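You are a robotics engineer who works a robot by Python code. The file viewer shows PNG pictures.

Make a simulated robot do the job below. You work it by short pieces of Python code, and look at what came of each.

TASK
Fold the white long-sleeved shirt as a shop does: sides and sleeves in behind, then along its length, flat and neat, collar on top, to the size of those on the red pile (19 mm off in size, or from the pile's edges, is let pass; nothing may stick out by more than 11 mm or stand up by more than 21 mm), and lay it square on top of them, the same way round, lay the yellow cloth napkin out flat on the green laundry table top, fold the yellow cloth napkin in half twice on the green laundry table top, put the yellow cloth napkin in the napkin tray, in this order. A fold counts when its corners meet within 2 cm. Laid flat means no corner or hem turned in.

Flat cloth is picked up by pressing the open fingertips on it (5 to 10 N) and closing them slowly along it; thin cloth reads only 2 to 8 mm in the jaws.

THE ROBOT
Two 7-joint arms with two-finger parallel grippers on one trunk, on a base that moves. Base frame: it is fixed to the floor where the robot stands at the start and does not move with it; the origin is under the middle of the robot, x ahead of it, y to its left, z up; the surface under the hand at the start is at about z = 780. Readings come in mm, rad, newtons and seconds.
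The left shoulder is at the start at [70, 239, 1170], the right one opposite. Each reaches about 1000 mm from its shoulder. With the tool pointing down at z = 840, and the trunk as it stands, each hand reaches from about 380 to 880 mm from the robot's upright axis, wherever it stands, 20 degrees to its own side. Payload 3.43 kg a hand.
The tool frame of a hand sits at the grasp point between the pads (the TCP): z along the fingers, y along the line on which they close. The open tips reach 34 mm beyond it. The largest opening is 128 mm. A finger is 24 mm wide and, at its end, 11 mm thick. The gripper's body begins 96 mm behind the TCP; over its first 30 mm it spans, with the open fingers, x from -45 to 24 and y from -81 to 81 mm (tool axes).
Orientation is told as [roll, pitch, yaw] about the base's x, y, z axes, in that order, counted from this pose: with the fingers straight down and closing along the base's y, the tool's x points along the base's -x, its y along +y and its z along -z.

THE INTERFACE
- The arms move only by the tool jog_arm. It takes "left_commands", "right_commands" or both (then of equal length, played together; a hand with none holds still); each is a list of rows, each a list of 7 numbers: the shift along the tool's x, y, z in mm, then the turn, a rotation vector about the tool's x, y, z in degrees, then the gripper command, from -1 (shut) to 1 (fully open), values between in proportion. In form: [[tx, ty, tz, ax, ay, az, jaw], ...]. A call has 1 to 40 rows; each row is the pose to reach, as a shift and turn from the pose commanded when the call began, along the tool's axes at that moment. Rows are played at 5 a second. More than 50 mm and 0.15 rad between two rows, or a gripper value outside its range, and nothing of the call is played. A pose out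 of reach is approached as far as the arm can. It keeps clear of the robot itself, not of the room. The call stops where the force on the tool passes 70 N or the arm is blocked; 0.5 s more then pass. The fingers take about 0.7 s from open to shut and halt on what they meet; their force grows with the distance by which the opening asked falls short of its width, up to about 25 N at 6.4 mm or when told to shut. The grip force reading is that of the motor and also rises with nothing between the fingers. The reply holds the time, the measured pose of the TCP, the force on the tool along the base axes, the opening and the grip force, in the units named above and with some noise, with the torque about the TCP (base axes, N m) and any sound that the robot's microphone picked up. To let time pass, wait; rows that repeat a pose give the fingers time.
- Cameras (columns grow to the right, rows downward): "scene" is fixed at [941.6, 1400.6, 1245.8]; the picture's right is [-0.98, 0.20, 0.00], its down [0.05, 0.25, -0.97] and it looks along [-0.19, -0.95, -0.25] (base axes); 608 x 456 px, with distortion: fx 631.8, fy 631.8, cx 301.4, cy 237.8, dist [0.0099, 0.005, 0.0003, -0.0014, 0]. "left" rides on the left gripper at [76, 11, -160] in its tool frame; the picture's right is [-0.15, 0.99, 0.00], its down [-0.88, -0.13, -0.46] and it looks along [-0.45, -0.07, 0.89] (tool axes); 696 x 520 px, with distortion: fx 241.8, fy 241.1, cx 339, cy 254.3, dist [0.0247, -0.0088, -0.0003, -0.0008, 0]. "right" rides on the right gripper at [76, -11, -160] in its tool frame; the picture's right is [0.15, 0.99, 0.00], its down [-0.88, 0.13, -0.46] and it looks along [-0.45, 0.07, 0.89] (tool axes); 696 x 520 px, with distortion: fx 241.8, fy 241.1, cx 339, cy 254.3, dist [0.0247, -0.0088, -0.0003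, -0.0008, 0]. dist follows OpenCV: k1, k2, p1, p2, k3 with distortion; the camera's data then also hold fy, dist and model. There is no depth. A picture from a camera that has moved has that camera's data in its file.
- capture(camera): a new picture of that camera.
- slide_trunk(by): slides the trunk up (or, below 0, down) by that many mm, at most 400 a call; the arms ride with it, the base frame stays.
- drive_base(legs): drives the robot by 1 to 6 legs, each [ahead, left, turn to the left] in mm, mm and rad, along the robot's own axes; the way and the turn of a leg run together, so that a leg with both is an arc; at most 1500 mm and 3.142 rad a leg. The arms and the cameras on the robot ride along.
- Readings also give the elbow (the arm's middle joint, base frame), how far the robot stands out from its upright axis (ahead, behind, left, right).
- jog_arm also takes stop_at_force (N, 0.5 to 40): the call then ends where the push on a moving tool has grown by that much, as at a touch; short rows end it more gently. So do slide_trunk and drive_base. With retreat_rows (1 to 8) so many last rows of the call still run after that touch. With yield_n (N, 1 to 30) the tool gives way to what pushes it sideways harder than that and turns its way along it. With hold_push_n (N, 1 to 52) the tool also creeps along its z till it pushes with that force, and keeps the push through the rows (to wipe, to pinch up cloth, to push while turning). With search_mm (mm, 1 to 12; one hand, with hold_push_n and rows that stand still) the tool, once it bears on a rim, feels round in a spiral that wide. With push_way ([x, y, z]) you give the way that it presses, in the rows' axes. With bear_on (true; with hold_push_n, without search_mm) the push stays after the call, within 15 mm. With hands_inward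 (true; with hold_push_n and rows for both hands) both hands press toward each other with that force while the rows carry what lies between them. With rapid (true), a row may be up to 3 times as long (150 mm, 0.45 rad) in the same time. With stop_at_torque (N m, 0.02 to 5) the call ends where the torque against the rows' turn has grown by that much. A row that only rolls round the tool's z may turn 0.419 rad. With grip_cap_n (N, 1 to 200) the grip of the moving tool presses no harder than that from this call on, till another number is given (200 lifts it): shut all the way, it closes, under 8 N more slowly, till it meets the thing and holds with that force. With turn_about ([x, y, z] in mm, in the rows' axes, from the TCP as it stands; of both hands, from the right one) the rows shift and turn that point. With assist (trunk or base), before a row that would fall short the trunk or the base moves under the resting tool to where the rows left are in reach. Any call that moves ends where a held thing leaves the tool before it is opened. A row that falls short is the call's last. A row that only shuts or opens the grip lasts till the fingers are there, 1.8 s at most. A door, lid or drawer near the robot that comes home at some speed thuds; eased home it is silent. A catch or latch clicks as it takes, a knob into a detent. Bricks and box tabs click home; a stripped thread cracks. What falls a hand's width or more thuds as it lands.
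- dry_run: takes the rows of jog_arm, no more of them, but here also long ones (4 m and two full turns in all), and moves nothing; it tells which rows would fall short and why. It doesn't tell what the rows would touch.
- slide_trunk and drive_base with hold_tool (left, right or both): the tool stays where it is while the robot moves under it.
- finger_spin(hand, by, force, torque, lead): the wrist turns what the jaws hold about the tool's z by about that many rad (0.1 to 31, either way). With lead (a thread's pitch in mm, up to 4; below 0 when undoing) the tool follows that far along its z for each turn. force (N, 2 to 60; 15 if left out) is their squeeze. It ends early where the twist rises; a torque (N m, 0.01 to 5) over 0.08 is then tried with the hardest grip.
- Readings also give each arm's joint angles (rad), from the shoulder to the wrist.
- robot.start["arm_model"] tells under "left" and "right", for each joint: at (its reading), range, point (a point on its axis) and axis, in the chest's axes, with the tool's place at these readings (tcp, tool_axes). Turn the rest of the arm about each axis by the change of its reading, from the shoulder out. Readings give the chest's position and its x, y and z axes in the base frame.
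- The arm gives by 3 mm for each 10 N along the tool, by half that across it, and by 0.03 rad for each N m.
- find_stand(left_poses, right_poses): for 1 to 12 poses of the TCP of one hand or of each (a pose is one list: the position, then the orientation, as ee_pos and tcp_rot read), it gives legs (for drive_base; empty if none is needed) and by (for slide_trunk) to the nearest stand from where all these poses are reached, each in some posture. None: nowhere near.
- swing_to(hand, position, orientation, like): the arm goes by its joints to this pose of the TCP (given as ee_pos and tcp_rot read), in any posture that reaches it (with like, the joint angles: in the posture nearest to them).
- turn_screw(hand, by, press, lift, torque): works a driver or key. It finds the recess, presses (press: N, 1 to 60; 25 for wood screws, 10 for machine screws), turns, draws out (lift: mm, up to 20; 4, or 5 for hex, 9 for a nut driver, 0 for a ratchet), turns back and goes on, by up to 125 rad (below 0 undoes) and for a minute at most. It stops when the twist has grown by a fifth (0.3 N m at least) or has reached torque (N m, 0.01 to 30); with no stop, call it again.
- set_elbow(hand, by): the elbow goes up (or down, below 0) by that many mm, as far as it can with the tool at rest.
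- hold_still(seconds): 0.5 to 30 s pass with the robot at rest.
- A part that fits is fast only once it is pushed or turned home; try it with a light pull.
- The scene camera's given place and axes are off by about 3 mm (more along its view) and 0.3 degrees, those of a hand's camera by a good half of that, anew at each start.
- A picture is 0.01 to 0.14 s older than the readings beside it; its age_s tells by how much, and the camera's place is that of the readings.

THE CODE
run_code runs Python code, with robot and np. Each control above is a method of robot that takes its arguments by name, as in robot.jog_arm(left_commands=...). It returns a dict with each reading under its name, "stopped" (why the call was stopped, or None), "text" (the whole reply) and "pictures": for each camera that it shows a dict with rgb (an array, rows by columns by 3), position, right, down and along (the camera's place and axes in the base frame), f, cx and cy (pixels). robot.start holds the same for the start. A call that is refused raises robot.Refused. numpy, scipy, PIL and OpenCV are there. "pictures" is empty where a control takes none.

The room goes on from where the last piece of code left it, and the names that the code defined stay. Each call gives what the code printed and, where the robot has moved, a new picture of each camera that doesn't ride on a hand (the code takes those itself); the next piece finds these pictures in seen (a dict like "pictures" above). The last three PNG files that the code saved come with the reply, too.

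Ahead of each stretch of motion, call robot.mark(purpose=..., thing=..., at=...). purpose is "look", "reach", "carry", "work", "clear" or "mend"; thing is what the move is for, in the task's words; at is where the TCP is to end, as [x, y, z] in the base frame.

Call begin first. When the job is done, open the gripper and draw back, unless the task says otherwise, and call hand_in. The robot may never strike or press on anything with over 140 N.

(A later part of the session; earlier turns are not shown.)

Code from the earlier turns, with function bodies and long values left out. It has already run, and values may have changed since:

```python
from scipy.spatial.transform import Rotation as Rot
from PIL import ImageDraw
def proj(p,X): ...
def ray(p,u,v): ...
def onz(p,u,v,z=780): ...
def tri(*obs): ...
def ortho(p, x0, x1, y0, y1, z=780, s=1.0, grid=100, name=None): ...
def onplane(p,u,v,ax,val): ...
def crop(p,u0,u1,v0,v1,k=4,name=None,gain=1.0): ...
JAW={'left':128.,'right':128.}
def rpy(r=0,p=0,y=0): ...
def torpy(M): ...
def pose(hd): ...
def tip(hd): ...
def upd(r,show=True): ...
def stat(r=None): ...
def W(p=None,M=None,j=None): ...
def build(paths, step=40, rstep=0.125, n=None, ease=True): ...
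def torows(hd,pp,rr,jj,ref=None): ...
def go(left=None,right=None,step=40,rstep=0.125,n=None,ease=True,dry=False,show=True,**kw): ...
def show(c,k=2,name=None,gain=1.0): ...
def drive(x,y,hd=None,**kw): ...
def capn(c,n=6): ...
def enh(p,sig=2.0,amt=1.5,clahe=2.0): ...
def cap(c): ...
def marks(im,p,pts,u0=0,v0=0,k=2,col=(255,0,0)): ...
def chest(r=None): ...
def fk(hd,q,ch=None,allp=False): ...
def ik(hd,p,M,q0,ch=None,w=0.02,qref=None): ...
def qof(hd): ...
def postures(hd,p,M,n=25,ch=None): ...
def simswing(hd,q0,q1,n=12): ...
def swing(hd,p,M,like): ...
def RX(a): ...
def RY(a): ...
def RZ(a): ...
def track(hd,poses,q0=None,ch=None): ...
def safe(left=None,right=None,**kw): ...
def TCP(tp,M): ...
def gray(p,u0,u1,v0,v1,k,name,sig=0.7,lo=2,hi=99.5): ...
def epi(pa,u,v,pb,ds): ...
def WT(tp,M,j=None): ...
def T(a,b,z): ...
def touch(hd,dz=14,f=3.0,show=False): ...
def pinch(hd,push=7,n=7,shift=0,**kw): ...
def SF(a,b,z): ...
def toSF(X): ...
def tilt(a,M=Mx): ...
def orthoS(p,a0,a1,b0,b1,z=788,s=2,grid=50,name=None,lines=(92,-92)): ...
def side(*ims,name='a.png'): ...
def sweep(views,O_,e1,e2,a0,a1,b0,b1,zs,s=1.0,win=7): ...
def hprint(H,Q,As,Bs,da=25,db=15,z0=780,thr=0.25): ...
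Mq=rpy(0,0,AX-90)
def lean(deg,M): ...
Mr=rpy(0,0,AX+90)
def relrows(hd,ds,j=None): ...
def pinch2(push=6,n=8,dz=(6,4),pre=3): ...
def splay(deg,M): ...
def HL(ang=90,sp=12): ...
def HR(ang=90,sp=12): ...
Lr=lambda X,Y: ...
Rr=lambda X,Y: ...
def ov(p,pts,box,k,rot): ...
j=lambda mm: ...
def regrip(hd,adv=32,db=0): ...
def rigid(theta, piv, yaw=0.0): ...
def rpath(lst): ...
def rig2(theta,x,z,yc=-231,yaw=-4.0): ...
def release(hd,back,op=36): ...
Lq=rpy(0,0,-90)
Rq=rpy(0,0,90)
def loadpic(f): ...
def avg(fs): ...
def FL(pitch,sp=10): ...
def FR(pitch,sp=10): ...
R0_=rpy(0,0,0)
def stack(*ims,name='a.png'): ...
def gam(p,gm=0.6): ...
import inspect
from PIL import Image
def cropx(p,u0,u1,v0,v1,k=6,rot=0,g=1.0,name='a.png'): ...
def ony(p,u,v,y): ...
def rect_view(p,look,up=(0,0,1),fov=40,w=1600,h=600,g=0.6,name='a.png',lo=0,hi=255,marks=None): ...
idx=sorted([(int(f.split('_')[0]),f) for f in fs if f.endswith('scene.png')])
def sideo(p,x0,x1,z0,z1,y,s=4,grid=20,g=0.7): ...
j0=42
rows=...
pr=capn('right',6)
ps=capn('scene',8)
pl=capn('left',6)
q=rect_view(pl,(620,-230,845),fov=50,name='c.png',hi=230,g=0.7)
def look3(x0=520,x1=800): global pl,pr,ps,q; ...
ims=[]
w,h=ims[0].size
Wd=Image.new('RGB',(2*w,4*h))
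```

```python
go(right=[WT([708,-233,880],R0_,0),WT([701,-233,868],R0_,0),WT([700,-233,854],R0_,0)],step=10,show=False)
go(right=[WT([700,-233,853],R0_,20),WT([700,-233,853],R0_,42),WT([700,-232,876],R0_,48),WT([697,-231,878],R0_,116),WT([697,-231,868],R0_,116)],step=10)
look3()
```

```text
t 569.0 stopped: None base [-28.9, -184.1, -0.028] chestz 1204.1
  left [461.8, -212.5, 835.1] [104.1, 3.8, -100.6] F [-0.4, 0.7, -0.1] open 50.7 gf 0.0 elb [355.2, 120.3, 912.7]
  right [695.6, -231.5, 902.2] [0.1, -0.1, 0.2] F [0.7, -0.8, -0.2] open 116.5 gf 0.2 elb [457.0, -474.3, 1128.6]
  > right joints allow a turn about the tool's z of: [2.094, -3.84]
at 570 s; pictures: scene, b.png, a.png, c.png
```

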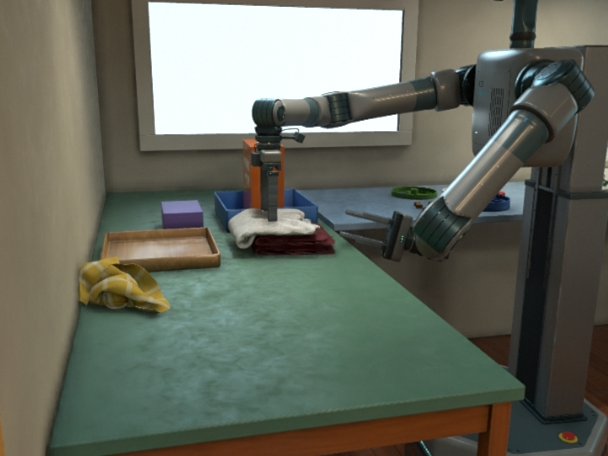

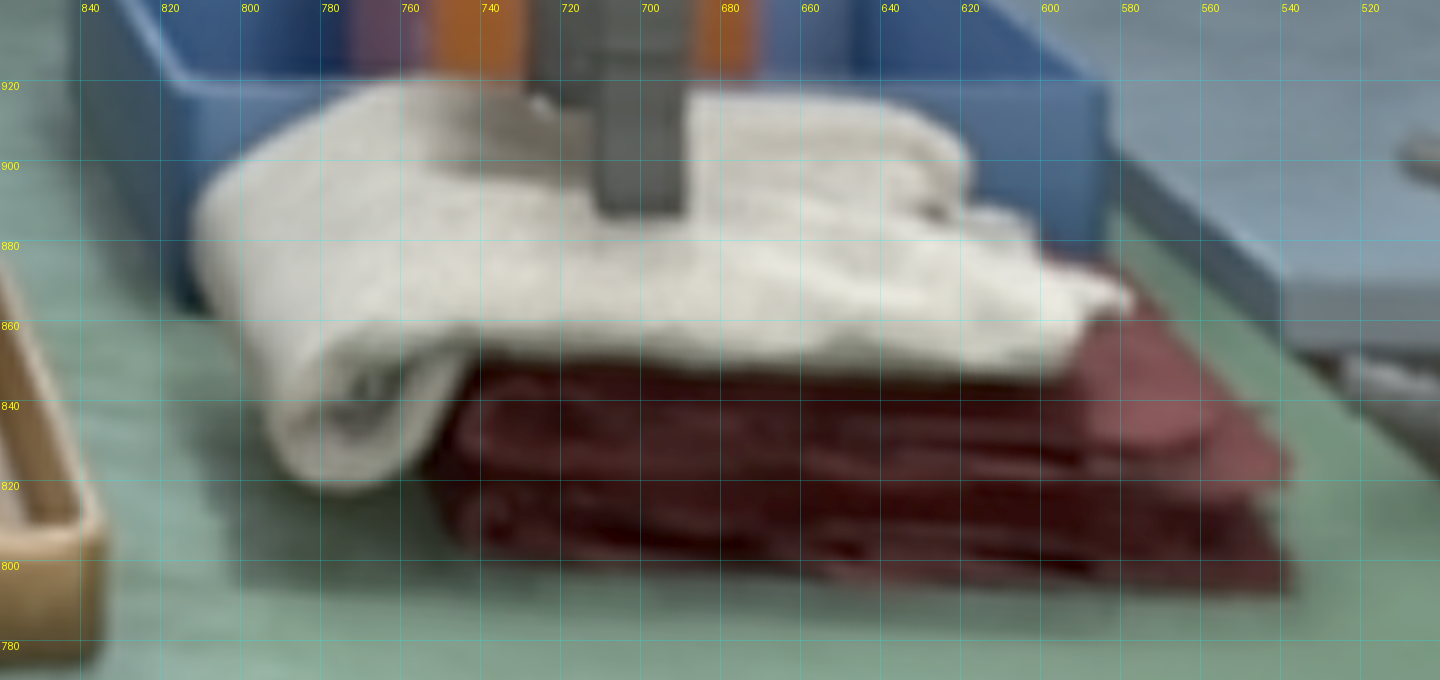

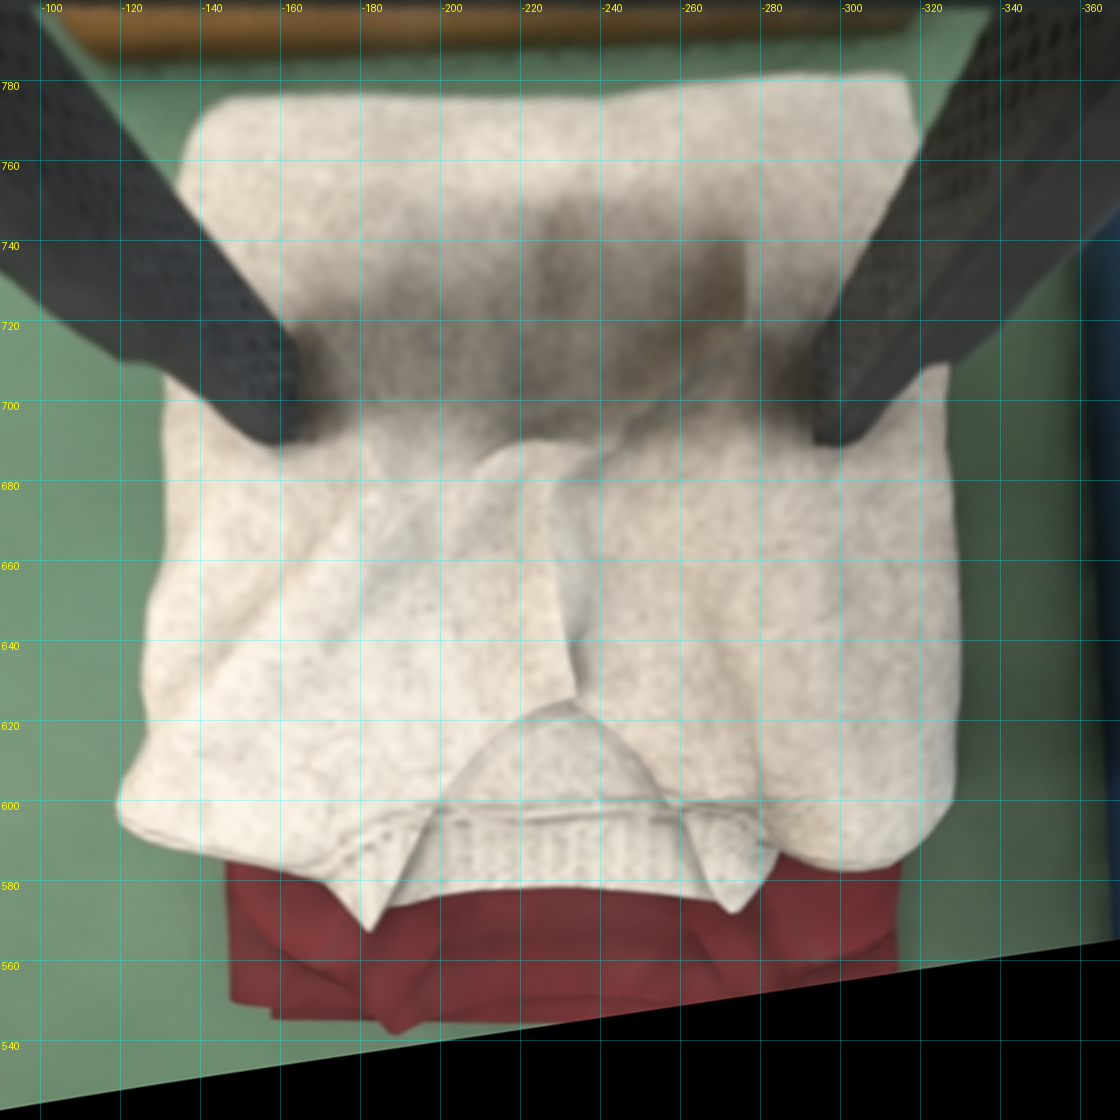

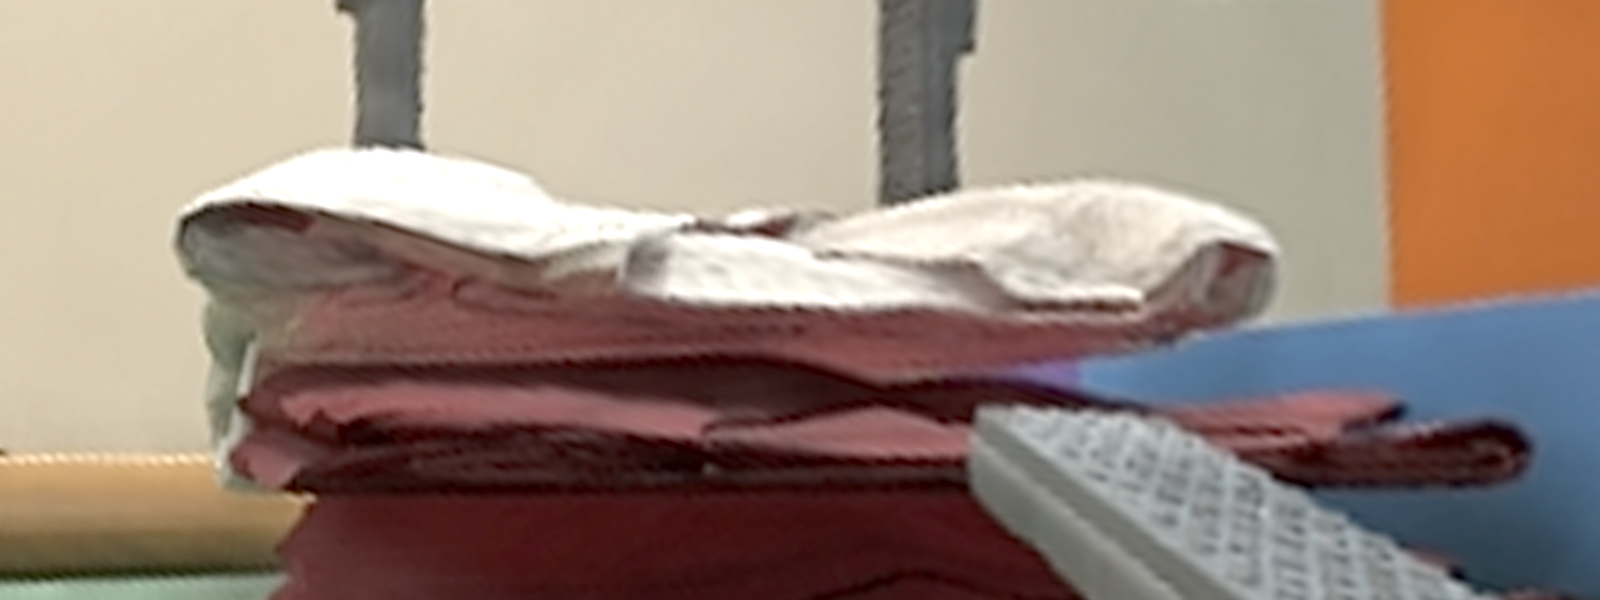

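```python
robot.mark(purpose='mend',thing='white long-sleeved shirt',at=[555,-231,884])
safe(left=[WT([478,-180,838],FL(-4,15),54),WT([462,-142,838],FL(6,15),58)],right=[WT([675,-231,880],R0_,116),WT([646,-231,868],R0_,116)],step=22)
rows=relrows('right',[[0,0,-8],[0,0,-15],[0,0,-17],[0,0,-17]]+[[-d,0,-17] for d in (3,8,14,20,26,32,38,44,49,52)],116)
r=upd(robot.jog_arm(right_commands=rows,hold_push_n=5)); print(tip('right'))
look3(480,760)
```

```text
dry 5 every row is in reach
t 571.4 stopped: None base [-28.9, -184.1, -0.028] chestz 1202.7
  left [428.9, -134.0, 843.0] [83.9, 3.5, -101.6] F [0.1, 0.0, -0.9] open 57.8 gf 0.0 elb [297.6, 232.5, 900.9]
  right [648.1, -230.8, 902.6] [-0.1, -0.1, 0.1] F [-1.1, 0.6, -0.3] open 116.5 gf 0.0 elb [450.3, -507.0, 1123.0]
  > left joints allow a turn about the tool's z of: [3.142, -4.363]
  > right joints allow a turn about the tool's z of: [2.094, -4.014]
t 574.9 stopped: None base [-28.9, -184.1, -0.028] chestz 1202.7
  left [429.5, -134.7, 840.8] [84.0, 3.5, -101.5] F [-0.6, 0.9, 1.2] open 57.8 gf 0.0 elb [298.5, 231.4, 900.4]
  right [596.2, -229.9, 879.6] [-0.1, -0.3, 0.1] F [2.4, 0.3, 0.8] open 116.5 gf 0.1 elb [440.7, -531.5, 1097.1]
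  > right joints allow a turn about the tool's z of: [1.92, -4.189]
[ 596.4 -230.   845.6]
at 575 s; pictures: scene, b.png, a.png, c.png
```

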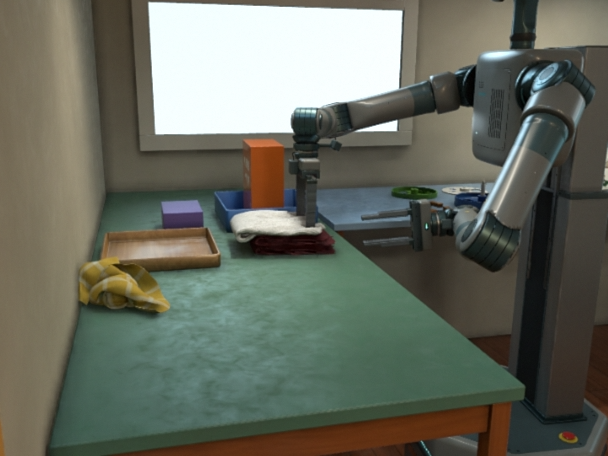

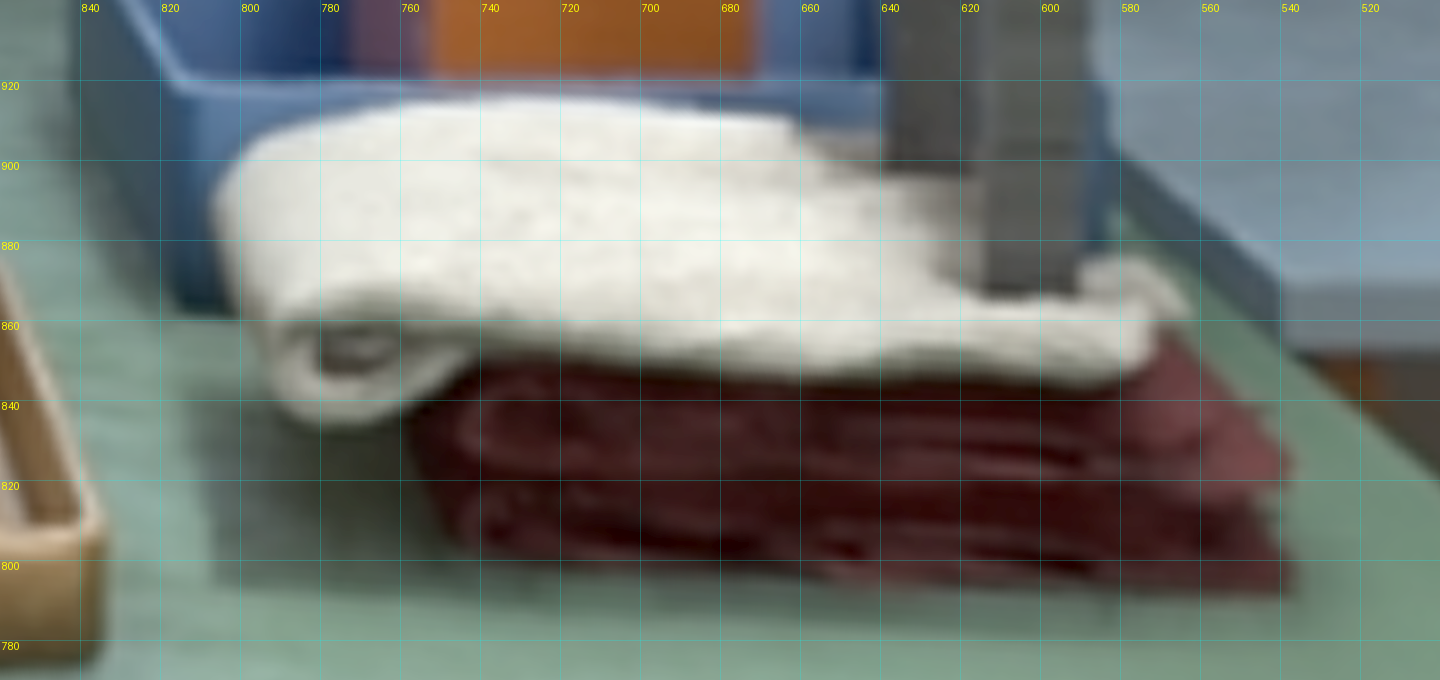

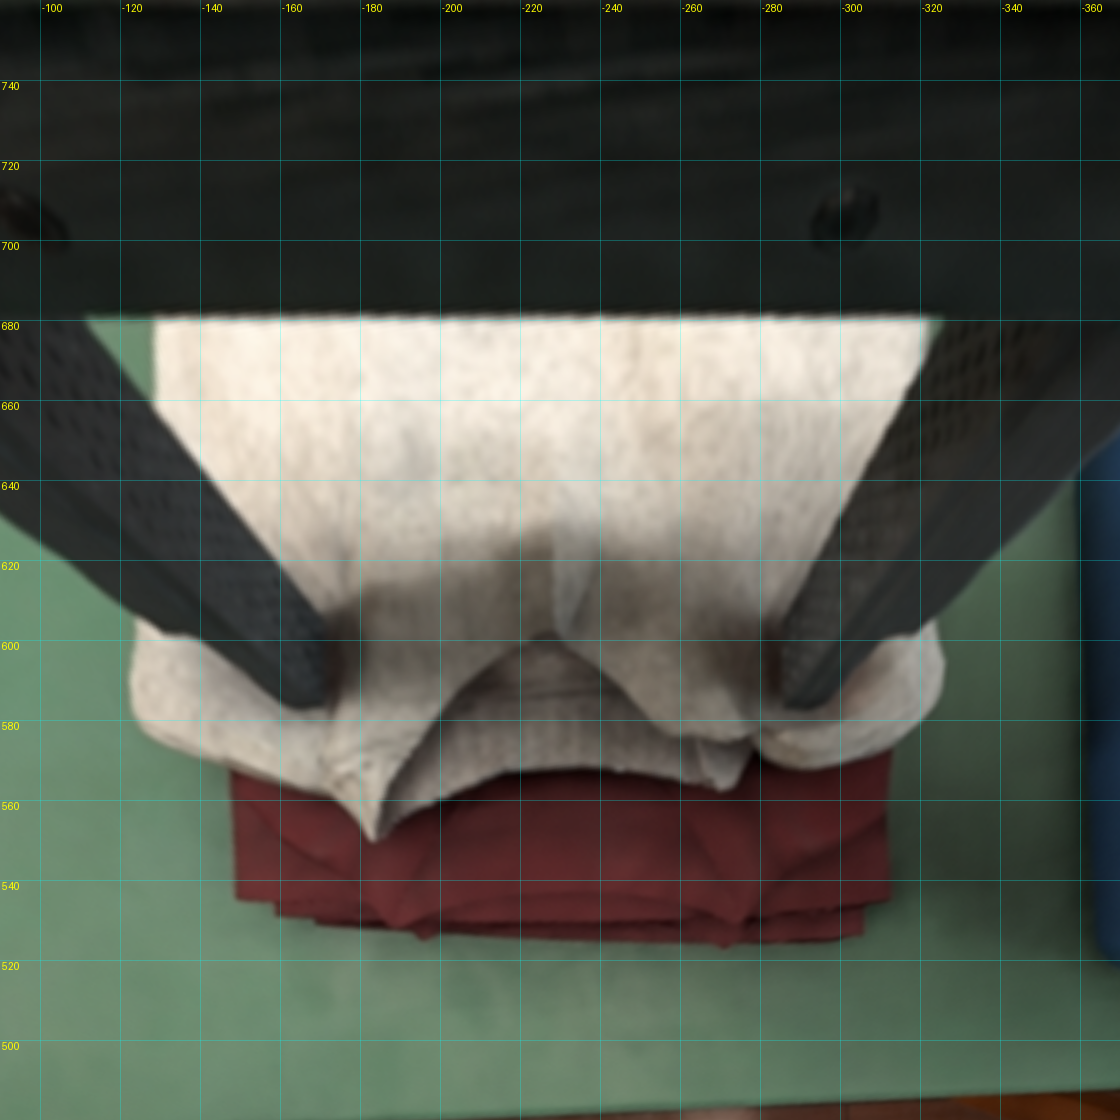

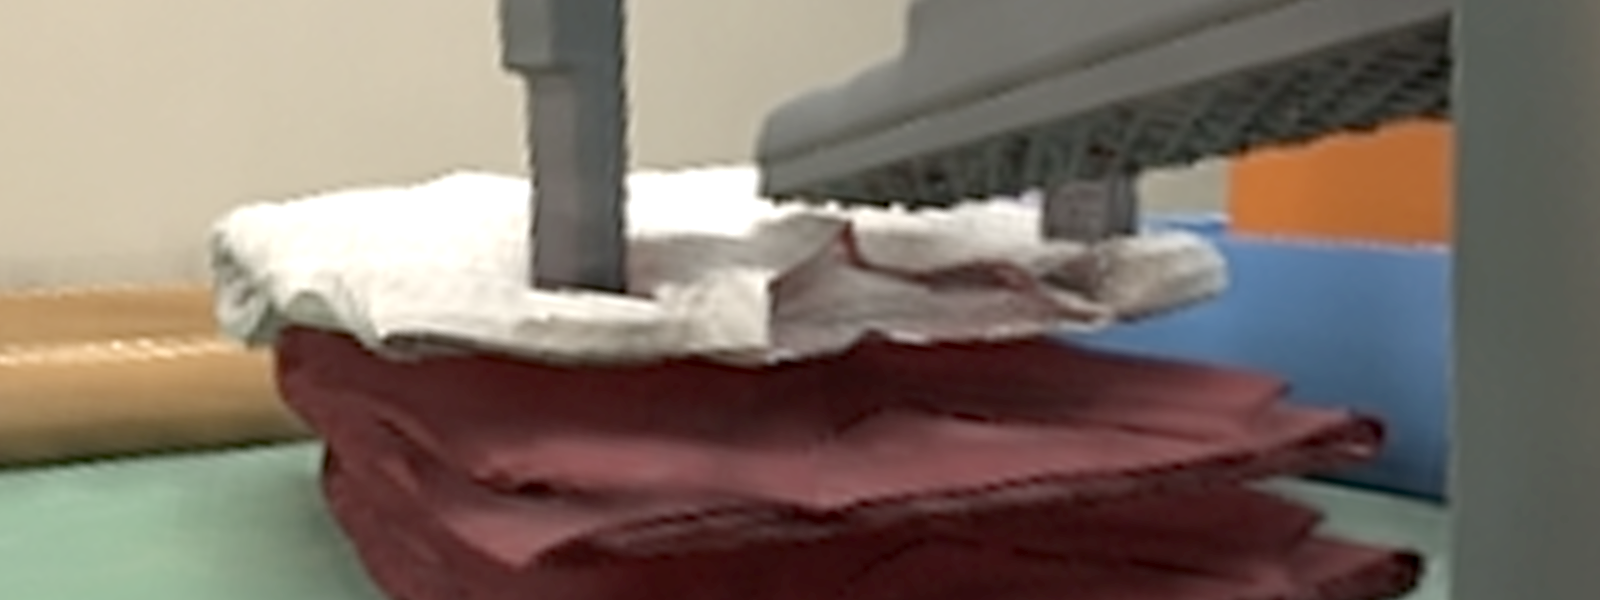

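```python
go(right=[WT([600,-230,875],R0_,116),WT([640,-230,882],R0_,116),WT([682,-230,876],R0_,116),WT([684,-230,856],R0_,116)],step=24,show=False)
rows=relrows('right',[[0,0,-4],[0,0,-6],[0,0,-6],[0,0,-6]]+[[-d,0,-6] for d in (3,7,12,17,22,27,32,37,42,45,45)],116)
r=upd(robot.jog_arm(right_commands=rows,hold_push_n=8)); print(tip('right'))
look3(480,760)
```

```text
t 580.9 stopped: None base [-28.9, -184.1, -0.028] chestz 1202.7
  left [429.4, -134.6, 840.8] [84.0, 3.5, -101.5] F [0.2, -0.4, -1.3] open 57.8 gf 0.1 elb [298.5, 231.4, 900.4]
  right [642.3, -231.5, 882.5] [-0.4, -0.4, -0.3] F [6.1, 0.1, 8.1] open 115.6 gf 0.0 elb [445.4, -511.0, 1099.4]
  > right joints allow a turn about the tool's z of: [2.094, -4.014]
[ 642.5 -231.7  848.5]
at 584 s; pictures: scene, b.png, a.png, c.png
```

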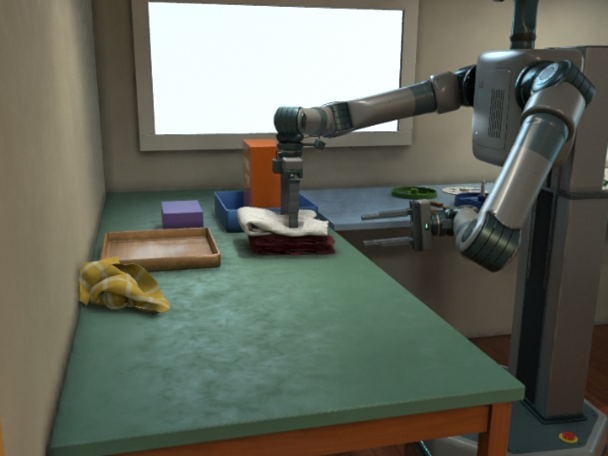

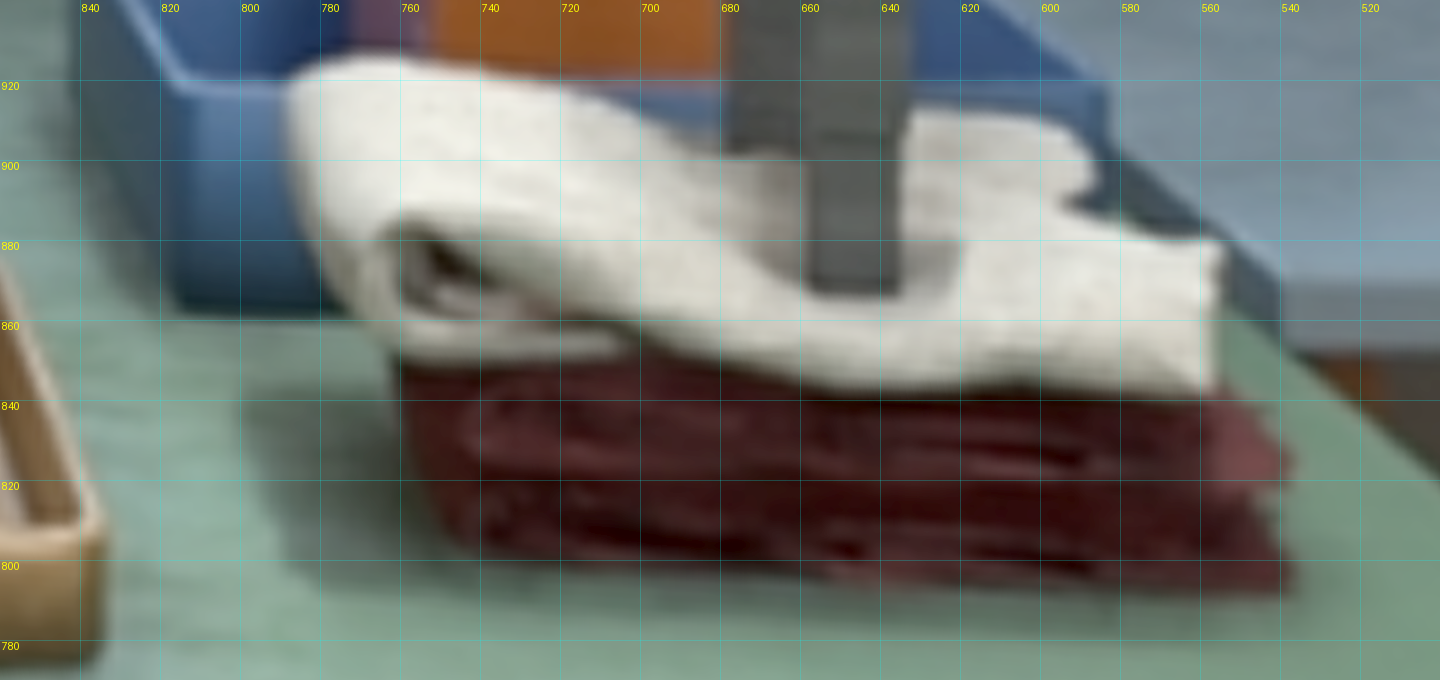

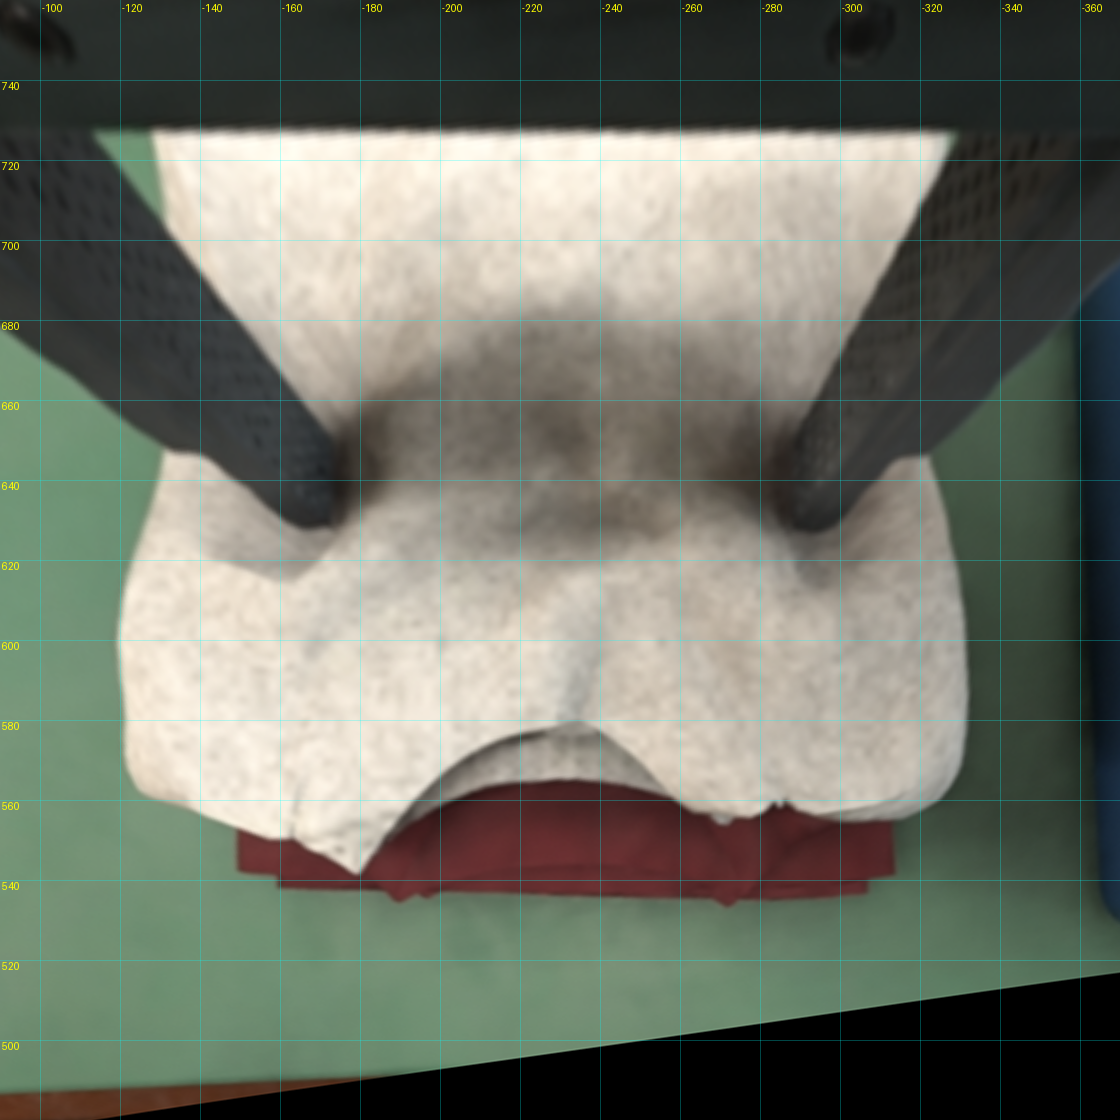

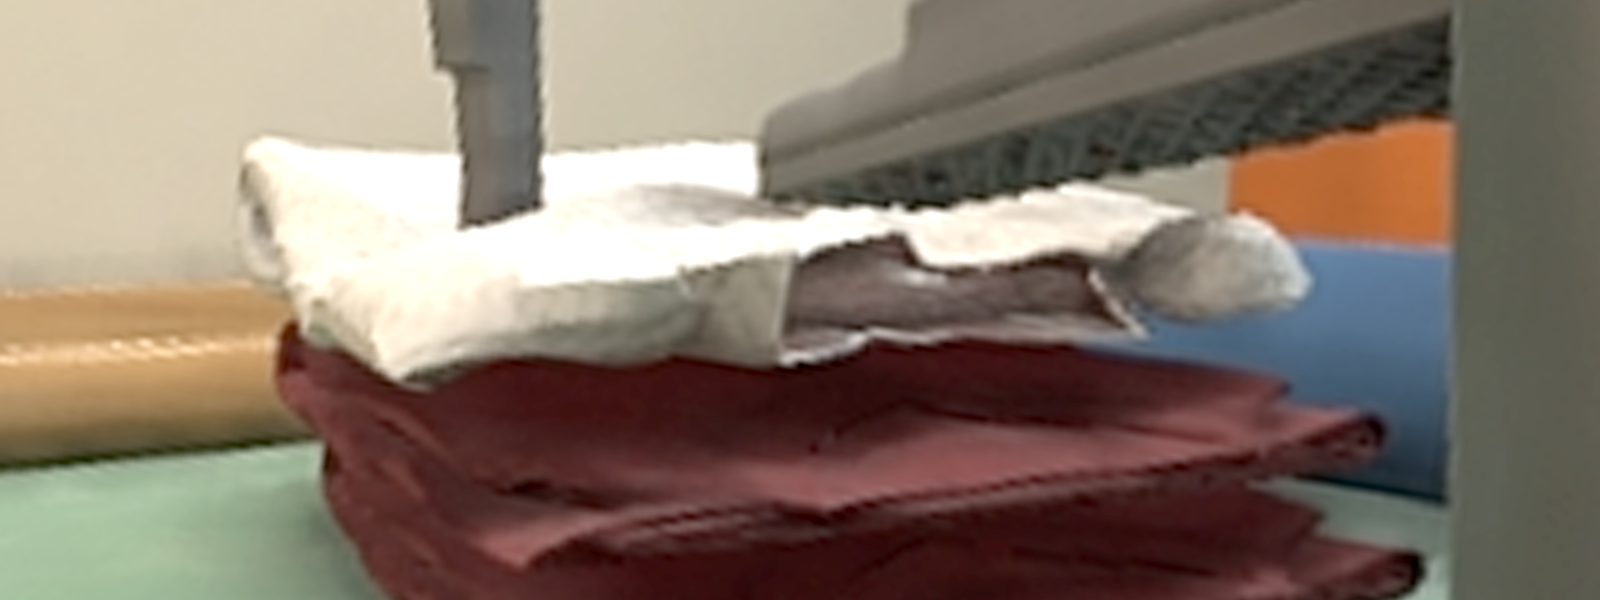

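```python
rows=relrows('right',[[d,0,0] for d in (4,9,14,18,20)],116)
r=upd(robot.jog_arm(right_commands=rows,hold_push_n=5),False)
robot.mark(purpose='mend',thing='white long-sleeved shirt',at=[570,-318,940])
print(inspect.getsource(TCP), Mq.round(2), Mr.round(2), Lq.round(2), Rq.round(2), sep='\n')
Lv=rpy(0,0,-90); Rv=rpy(0,0,90)
Lw_=[WT([455,-140,860],FL(14,15),58),WT([490,-136,925],FL(50,8),44),WT([565,-136,935],Lv,34)]
Rw_=[WT([662,-232,895],R0_,116),WT([620,-280,935],rpy(0,0,45),75),WT([565,-318,935],Rv,34)]
r=go(left=Lw_,right=Rw_,dry=True)
```

```text
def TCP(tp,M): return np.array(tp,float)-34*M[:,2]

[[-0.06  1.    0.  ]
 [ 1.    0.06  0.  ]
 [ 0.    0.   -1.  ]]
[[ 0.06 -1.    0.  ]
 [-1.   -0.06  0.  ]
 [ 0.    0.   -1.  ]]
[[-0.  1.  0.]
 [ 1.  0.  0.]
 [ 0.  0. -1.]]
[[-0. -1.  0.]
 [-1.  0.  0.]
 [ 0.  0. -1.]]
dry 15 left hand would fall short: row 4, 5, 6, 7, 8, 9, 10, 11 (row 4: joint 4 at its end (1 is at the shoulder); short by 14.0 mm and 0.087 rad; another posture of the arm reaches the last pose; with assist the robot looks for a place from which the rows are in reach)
at 586 s; pictures: scene
```

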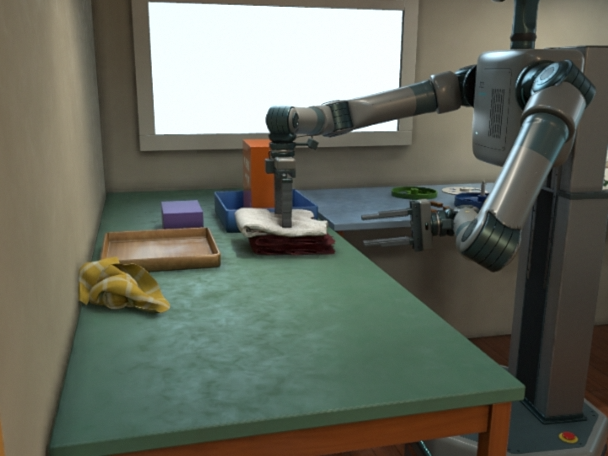

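```python
for Lw_ in ([WT([500,-125,895],FL(10,15),58),WT([560,-125,935],FL(45,8),44),WT([570,-136,935],Lv,34)],
            [WT([505,-115,885],FL(10,15),58),WT([590,-120,920],FL(45,8),44),WT([570,-136,930],Lv,34)]):
    r=go(left=Lw_,right=Rw_,dry=True)
```

```text
dry 16 every row is in reach
dry 16 every row is in reach
at 586 s; pictures: scene
```

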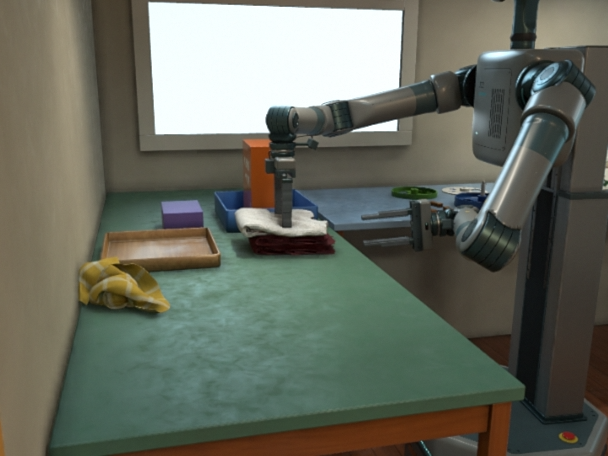

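```python
Lw_=[WT([500,-125,897],FL(10,15),58),WT([560,-125,938],FL(45,8),44),WT([570,-136,930],Lv,34)]
Rw_=[WT([662,-232,895],R0_,116),WT([620,-280,932],rpy(0,0,45),75),WT([568,-318,930],Rv,34)]
go(left=Lw_,right=Rw_)
def look2(x0=480,x1=820,z=855,y0=-380,y1=-80,s=2.6):
    global pr,ps,pl
    pr=capn('right',6); ps=capn('scene',8); pl=capn('left',6)
    sideo(ps,500,860,770,940,-133,s=4).save('b.png')
    side(ortho(pl,x0,x1,y0,y1,z=z,s=s,grid=20),ortho(pr,x0,x1,y0,y1,z=z,s=s,grid=20),name='a.png')
look2()
```

```text
t 589.7 stopped: None base [-28.9, -184.1, -0.028] chestz 1202.9
  left [568.6, -137.0, 963.8] [0.1, 0.1, -90.1] F [-0.8, 0.0, -0.6] open 34.1 gf 0.0 elb [453.6, 178.8, 1140.8]
  right [567.8, -318.9, 962.8] [-0.3, -0.3, 90.3] F [0.6, 0.1, -0.5] open 33.7 gf 0.0 elb [416.4, -621.2, 1150.4]
  > left joints allow a turn about the tool's z of: [2.618, -3.316]
  > right joints allow a turn about the tool's z of: [3.316, -2.618]
at 590 s; pictures: scene, b.png, a.png
```

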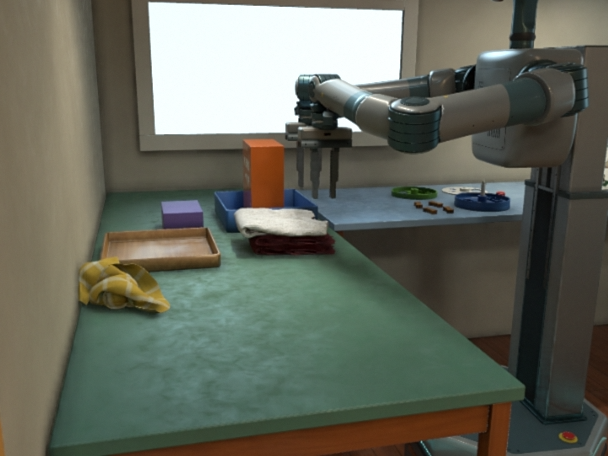

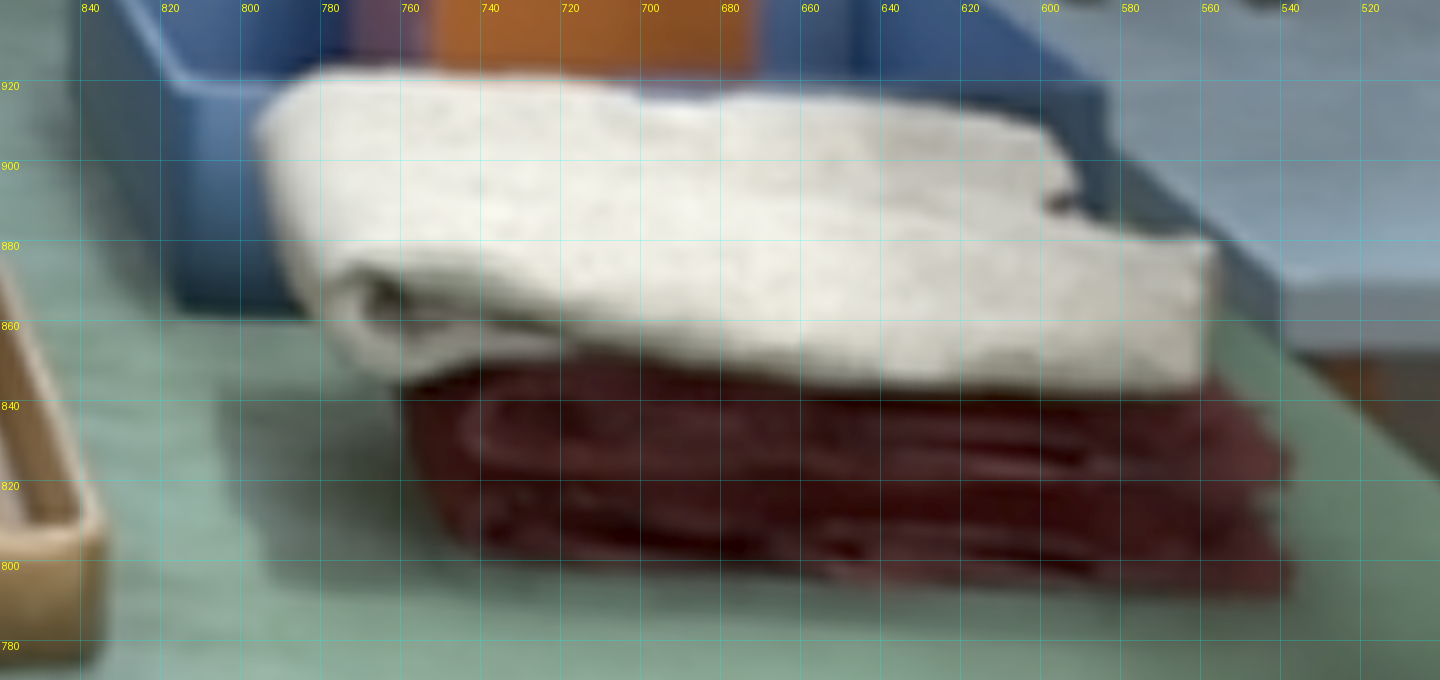

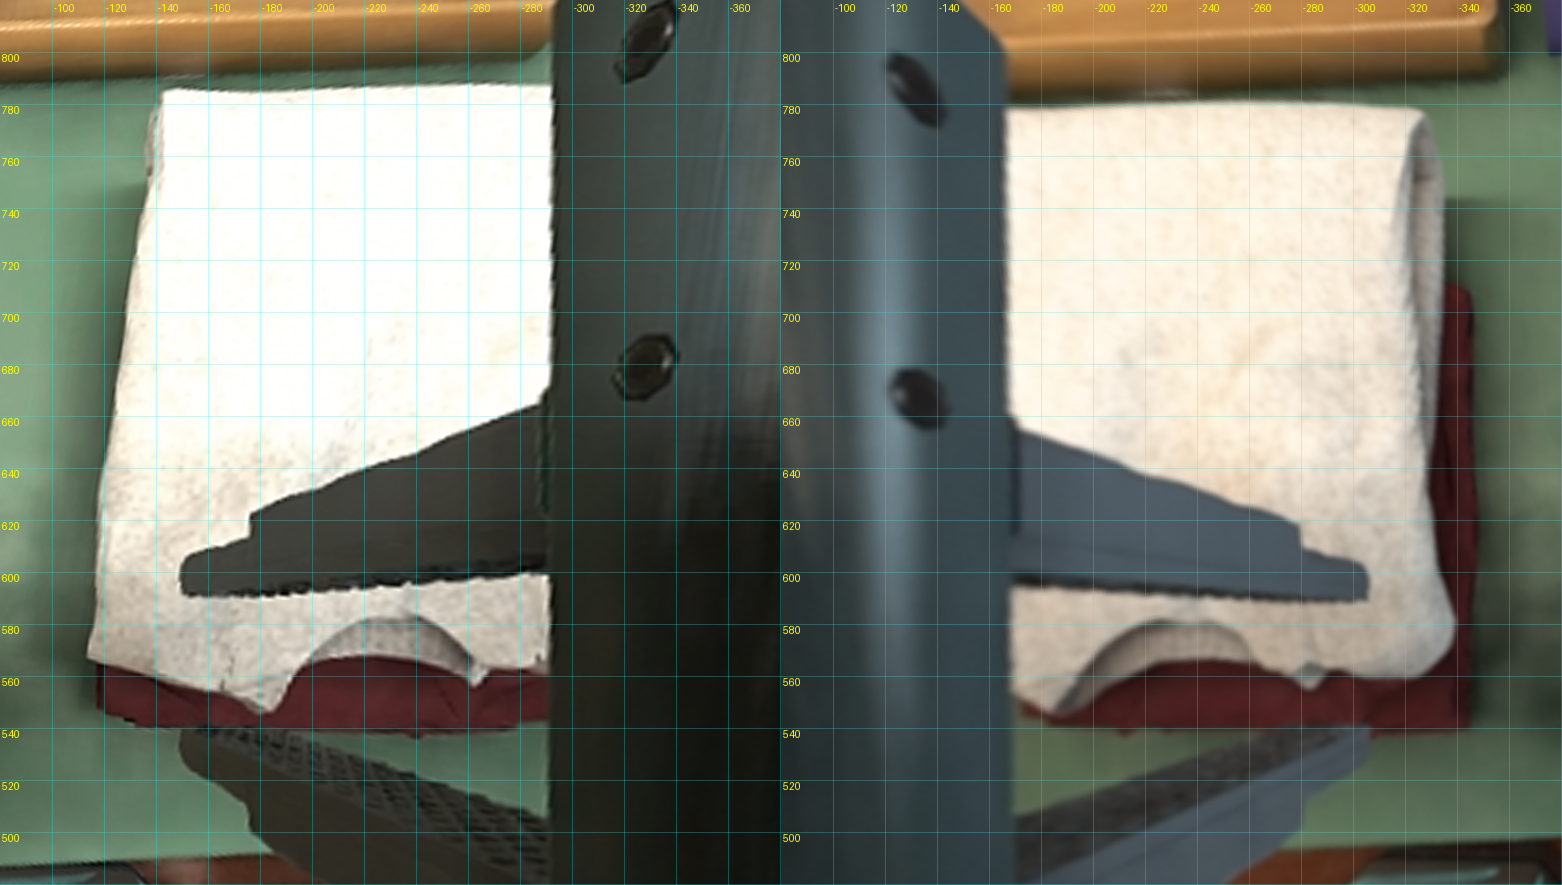

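```python
def ln(deg,M): return Rot.from_rotvec([0,-np.radians(deg),0]).as_matrix()@M   # fingers point toward +x
print(ln(10,Lv)[:,2])
robot.mark(purpose='mend',thing='white long-sleeved shirt',at=[565,-139,882])
safe(left=[WT([570,-139,885],ln(8,Lv),32),WT([572,-139,851],ln(8,Lv),32)],right=[WT([567,-315,885],ln(11,Rv),32),WT([570,-315,853],ln(11,Rv),32)],step=18)
print(tip('left'),tip('right'))
def handviews(k=3,box=(230,450,130,330)):
    global pl,pr,ps
    pr=capn('right',6); pl=capn('left',6); ps=capn('scene',8)
    a=cropx(pl,*box,k=k,name='tmp1.jpg'); b=cropx(pr,*box,k=k,name='tmp2.jpg'); side(a,b,name='c.png')
look2(500,680,z=848,s=2.6); handviews()
```

```text
[ 0.17364818  0.         -0.98480775]
dry 6 every row is in reach
t 592.1 stopped: None base [-28.9, -184.1, -0.028] chestz 1202.9
  left [569.0, -136.9, 887.9] [7.8, -0.1, -90.1] F [-0.1, -0.5, -1.0] open 32.2 gf 0.0 elb [443.7, 188.6, 1095.0]
  right [563.1, -316.0, 886.2] [-10.7, 0.1, 90.1] F [0.4, 0.2, 0.0] open 32.6 gf 0.0 elb [401.9, -634.5, 1102.5]
  > left joints allow a turn about the tool's z of: [2.793, -3.316]
  > right joints allow a turn about the tool's z of: [3.491, -2.793]
[ 573.6 -137.   854.2] [ 569.4 -316.1  852.8]
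at 592 s; pictures: scene, b.png, a.png, c.png
```

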